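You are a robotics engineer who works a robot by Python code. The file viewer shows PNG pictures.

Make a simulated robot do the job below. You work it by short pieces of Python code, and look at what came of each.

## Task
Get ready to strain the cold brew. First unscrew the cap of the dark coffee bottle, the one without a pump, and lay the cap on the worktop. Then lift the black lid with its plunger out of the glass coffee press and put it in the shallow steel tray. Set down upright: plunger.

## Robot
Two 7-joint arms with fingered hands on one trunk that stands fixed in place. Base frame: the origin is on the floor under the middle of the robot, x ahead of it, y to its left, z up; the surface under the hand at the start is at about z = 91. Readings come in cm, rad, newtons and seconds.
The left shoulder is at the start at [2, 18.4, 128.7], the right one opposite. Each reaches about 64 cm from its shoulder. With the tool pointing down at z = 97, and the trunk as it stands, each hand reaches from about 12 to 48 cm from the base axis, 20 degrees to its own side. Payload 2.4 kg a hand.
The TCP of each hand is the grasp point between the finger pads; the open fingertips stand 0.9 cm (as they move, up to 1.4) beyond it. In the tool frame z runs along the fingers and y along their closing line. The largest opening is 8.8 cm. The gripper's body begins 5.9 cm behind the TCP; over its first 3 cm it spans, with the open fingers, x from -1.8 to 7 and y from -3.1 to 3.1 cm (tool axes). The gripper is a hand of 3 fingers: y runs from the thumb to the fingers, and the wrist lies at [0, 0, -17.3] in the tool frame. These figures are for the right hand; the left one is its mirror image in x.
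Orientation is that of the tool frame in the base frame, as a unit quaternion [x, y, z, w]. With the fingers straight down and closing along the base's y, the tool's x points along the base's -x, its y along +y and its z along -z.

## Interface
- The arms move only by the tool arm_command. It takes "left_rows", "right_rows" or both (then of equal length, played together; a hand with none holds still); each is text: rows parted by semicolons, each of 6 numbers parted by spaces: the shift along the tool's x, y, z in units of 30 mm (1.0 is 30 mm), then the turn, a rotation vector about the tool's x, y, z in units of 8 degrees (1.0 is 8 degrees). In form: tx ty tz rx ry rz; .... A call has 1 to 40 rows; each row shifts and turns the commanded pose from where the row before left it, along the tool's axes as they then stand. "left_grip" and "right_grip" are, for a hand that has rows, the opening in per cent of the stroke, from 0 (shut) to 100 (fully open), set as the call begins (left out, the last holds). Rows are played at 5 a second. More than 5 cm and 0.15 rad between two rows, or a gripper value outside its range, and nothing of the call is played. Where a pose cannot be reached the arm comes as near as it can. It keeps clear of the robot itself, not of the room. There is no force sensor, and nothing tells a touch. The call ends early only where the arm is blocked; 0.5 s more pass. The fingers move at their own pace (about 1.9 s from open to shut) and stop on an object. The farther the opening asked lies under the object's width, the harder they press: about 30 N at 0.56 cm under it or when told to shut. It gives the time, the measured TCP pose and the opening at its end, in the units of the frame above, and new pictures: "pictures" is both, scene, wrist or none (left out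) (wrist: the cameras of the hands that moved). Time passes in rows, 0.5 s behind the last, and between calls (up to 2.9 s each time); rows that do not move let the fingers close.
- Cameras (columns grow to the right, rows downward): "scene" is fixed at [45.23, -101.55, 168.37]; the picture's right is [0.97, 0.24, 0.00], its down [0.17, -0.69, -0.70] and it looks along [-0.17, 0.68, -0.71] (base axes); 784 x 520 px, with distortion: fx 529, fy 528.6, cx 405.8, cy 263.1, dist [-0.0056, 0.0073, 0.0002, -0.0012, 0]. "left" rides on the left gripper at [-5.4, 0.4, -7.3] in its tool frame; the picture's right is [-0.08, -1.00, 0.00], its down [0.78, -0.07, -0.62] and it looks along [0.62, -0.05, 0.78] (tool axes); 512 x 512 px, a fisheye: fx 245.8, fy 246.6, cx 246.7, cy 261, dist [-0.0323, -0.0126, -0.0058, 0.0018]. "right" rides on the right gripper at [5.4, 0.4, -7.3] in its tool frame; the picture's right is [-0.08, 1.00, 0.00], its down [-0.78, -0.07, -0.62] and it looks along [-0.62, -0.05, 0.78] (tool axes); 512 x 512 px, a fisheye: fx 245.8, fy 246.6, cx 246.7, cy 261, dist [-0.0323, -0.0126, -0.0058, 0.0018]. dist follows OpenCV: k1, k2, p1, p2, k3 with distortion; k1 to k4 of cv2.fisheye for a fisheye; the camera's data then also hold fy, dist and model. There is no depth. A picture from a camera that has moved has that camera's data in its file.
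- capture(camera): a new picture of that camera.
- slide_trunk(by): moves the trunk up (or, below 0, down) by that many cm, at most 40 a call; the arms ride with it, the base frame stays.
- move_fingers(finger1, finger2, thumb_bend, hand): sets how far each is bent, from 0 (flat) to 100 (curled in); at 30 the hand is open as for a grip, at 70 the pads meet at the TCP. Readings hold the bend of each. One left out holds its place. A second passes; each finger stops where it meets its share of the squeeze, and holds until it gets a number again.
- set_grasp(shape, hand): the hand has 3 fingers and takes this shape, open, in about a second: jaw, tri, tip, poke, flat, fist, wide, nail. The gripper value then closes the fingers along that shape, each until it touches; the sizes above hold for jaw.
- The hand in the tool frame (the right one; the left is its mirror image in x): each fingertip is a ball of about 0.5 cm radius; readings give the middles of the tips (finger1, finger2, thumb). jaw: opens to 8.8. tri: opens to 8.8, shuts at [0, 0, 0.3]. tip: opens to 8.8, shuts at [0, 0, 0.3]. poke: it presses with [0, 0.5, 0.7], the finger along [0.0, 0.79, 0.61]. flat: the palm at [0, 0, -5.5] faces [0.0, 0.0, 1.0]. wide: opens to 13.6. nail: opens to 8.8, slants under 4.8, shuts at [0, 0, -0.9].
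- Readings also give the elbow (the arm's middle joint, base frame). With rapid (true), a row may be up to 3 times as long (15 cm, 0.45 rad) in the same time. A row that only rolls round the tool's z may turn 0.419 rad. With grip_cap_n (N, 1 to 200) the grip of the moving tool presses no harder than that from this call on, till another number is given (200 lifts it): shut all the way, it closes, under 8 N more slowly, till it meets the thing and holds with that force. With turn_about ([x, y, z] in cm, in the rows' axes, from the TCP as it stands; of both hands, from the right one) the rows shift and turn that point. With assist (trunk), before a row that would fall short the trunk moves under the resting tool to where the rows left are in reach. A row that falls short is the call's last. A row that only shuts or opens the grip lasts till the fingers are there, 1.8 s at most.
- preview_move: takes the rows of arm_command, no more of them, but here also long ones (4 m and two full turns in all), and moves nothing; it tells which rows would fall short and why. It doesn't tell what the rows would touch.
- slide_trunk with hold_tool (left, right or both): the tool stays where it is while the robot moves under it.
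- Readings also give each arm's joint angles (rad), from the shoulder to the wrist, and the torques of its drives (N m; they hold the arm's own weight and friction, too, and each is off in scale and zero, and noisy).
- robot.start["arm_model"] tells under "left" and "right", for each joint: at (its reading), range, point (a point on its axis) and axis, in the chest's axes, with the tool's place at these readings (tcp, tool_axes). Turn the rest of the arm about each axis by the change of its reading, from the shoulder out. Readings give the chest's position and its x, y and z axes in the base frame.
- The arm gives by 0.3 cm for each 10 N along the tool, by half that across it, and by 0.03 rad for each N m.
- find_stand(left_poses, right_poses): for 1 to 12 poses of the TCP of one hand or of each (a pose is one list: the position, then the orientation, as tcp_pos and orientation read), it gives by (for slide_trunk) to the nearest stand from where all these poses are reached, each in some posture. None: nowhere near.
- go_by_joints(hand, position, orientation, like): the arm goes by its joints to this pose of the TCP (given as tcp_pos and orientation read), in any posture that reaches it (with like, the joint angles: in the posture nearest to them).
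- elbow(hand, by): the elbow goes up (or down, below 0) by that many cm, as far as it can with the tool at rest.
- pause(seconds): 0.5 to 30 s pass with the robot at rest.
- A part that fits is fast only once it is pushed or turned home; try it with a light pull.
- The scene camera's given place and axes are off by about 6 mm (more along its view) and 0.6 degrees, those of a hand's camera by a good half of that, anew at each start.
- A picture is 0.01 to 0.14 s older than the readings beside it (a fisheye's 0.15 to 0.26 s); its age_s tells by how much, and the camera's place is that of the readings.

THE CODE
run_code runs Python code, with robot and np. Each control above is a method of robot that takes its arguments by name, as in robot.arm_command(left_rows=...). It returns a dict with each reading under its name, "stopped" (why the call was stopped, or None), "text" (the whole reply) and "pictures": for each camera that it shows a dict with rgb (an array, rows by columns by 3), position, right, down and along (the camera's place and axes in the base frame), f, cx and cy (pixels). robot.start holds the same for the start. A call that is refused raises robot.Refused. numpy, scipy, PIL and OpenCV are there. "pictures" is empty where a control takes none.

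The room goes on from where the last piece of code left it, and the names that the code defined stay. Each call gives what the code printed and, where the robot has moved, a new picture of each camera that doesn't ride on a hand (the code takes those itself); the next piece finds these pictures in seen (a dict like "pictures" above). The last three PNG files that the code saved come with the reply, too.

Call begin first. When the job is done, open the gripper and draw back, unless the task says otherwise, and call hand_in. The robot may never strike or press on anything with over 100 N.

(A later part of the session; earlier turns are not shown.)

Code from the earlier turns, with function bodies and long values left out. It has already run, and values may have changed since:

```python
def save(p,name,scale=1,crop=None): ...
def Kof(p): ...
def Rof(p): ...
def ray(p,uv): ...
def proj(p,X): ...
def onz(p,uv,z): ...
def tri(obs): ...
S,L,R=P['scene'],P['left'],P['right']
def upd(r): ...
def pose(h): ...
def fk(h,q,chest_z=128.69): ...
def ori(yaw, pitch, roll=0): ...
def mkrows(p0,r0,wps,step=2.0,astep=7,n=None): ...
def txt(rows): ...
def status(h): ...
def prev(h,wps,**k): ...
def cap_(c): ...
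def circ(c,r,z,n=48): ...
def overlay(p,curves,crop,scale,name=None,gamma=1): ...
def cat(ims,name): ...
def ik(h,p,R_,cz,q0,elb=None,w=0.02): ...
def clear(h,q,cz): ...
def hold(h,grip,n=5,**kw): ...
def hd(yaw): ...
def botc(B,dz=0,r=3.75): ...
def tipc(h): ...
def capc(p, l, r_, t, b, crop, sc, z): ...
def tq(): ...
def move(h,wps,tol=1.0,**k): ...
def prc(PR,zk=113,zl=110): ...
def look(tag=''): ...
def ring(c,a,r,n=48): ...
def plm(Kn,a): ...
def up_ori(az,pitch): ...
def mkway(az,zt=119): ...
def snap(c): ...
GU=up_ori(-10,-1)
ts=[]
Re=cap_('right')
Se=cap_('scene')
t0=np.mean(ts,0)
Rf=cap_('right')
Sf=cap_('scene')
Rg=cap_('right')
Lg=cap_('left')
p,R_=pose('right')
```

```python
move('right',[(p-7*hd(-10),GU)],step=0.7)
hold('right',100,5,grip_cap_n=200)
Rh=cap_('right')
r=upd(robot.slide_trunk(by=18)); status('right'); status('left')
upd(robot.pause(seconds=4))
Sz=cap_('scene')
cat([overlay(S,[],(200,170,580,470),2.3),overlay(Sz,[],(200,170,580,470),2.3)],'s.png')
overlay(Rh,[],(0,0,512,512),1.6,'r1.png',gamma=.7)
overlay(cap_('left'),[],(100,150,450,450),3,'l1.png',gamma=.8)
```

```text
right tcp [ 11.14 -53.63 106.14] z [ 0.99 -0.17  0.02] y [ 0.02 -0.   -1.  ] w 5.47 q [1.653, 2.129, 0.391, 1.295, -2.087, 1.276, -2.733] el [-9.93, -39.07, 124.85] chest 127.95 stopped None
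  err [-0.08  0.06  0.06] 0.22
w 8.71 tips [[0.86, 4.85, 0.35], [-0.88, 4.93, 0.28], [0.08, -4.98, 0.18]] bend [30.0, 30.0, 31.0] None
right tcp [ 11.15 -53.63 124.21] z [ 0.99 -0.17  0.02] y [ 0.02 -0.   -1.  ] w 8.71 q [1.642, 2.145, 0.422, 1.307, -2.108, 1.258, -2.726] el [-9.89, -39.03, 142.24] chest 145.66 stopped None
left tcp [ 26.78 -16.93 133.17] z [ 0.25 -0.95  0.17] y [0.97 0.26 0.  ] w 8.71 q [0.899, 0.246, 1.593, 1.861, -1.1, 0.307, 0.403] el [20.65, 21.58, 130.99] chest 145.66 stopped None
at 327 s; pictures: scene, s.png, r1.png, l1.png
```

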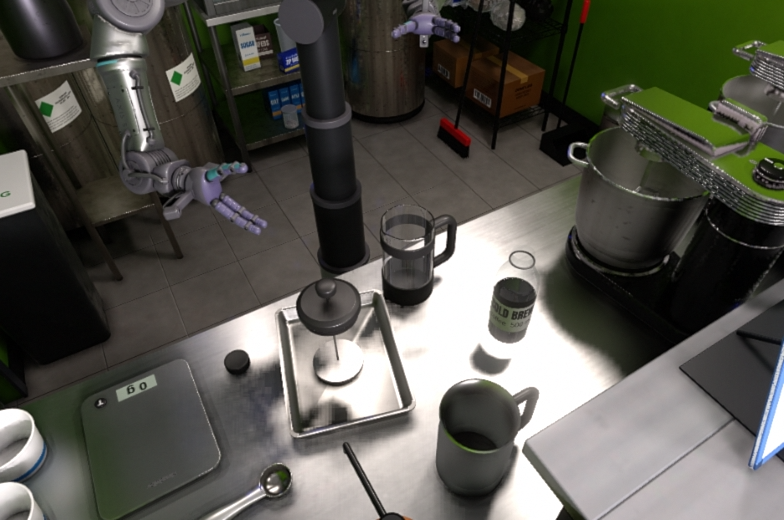

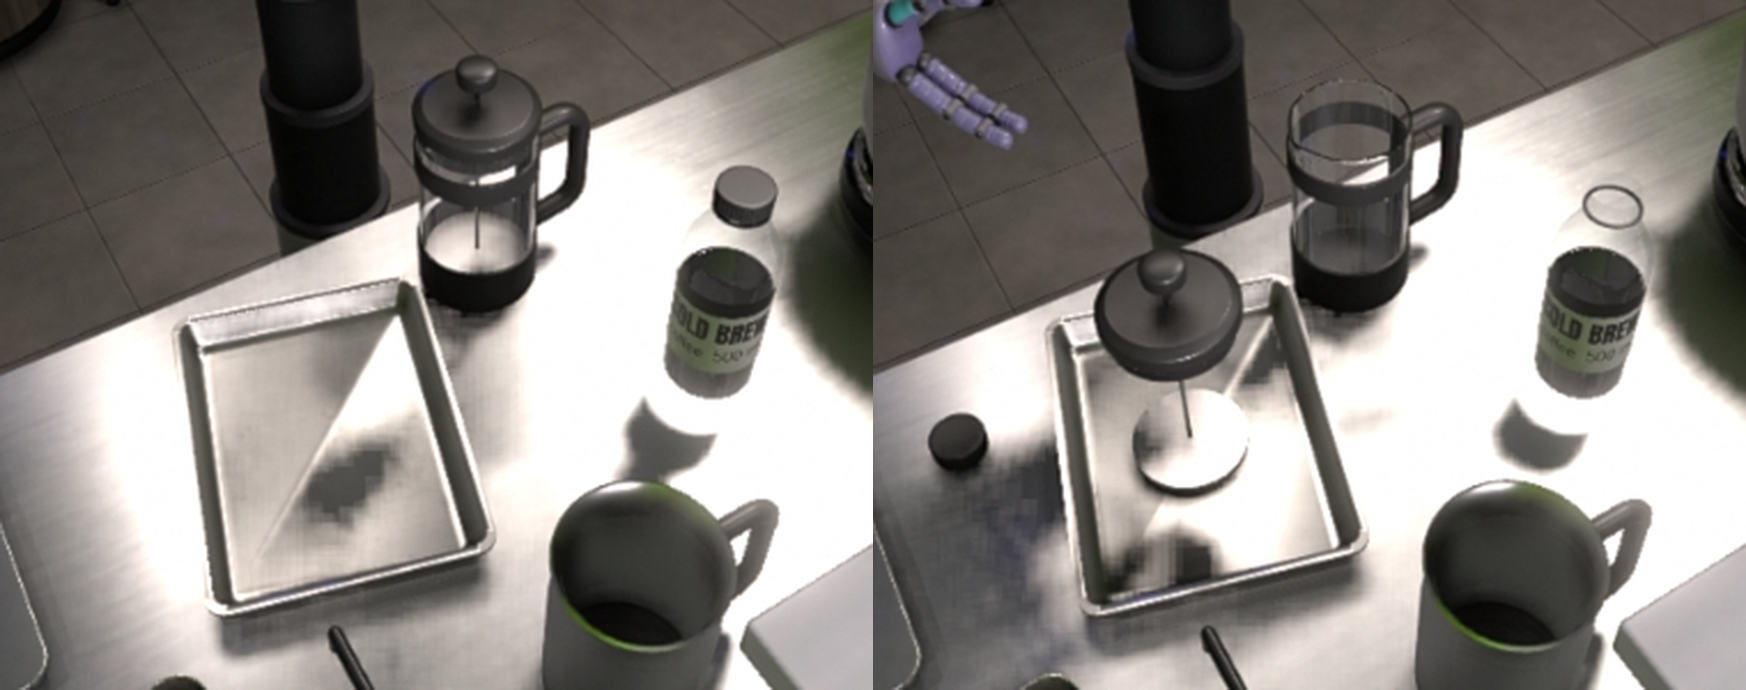

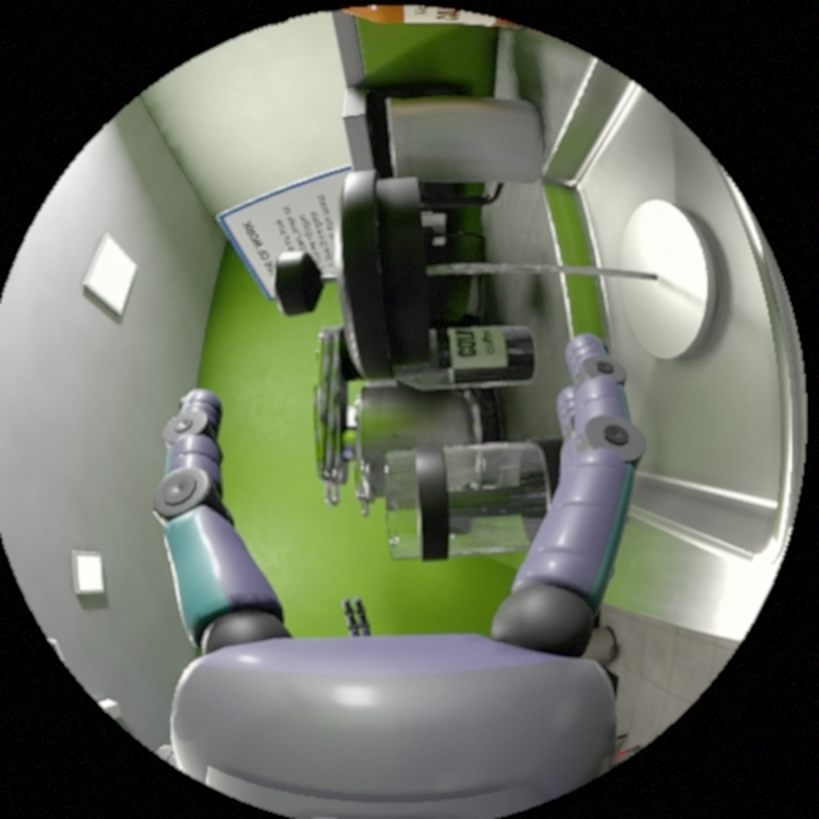

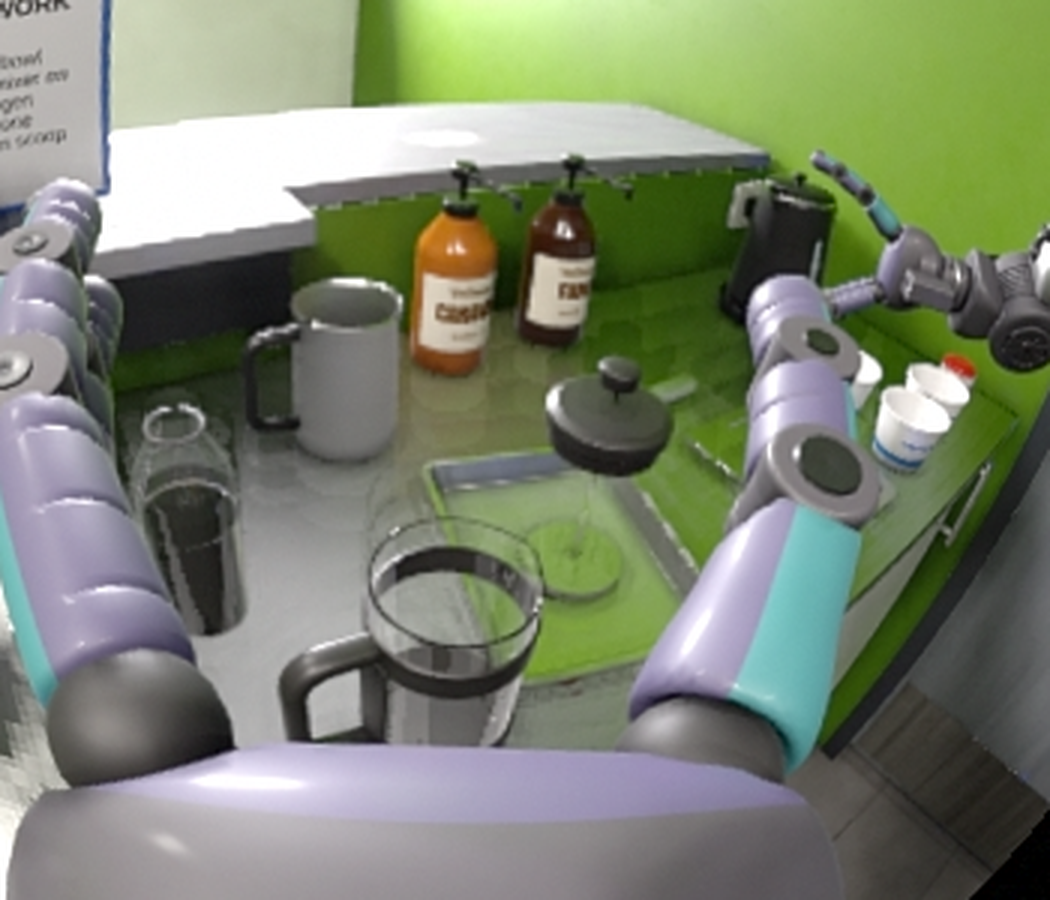

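Request:
hand_in()

```text
Handed in.
```

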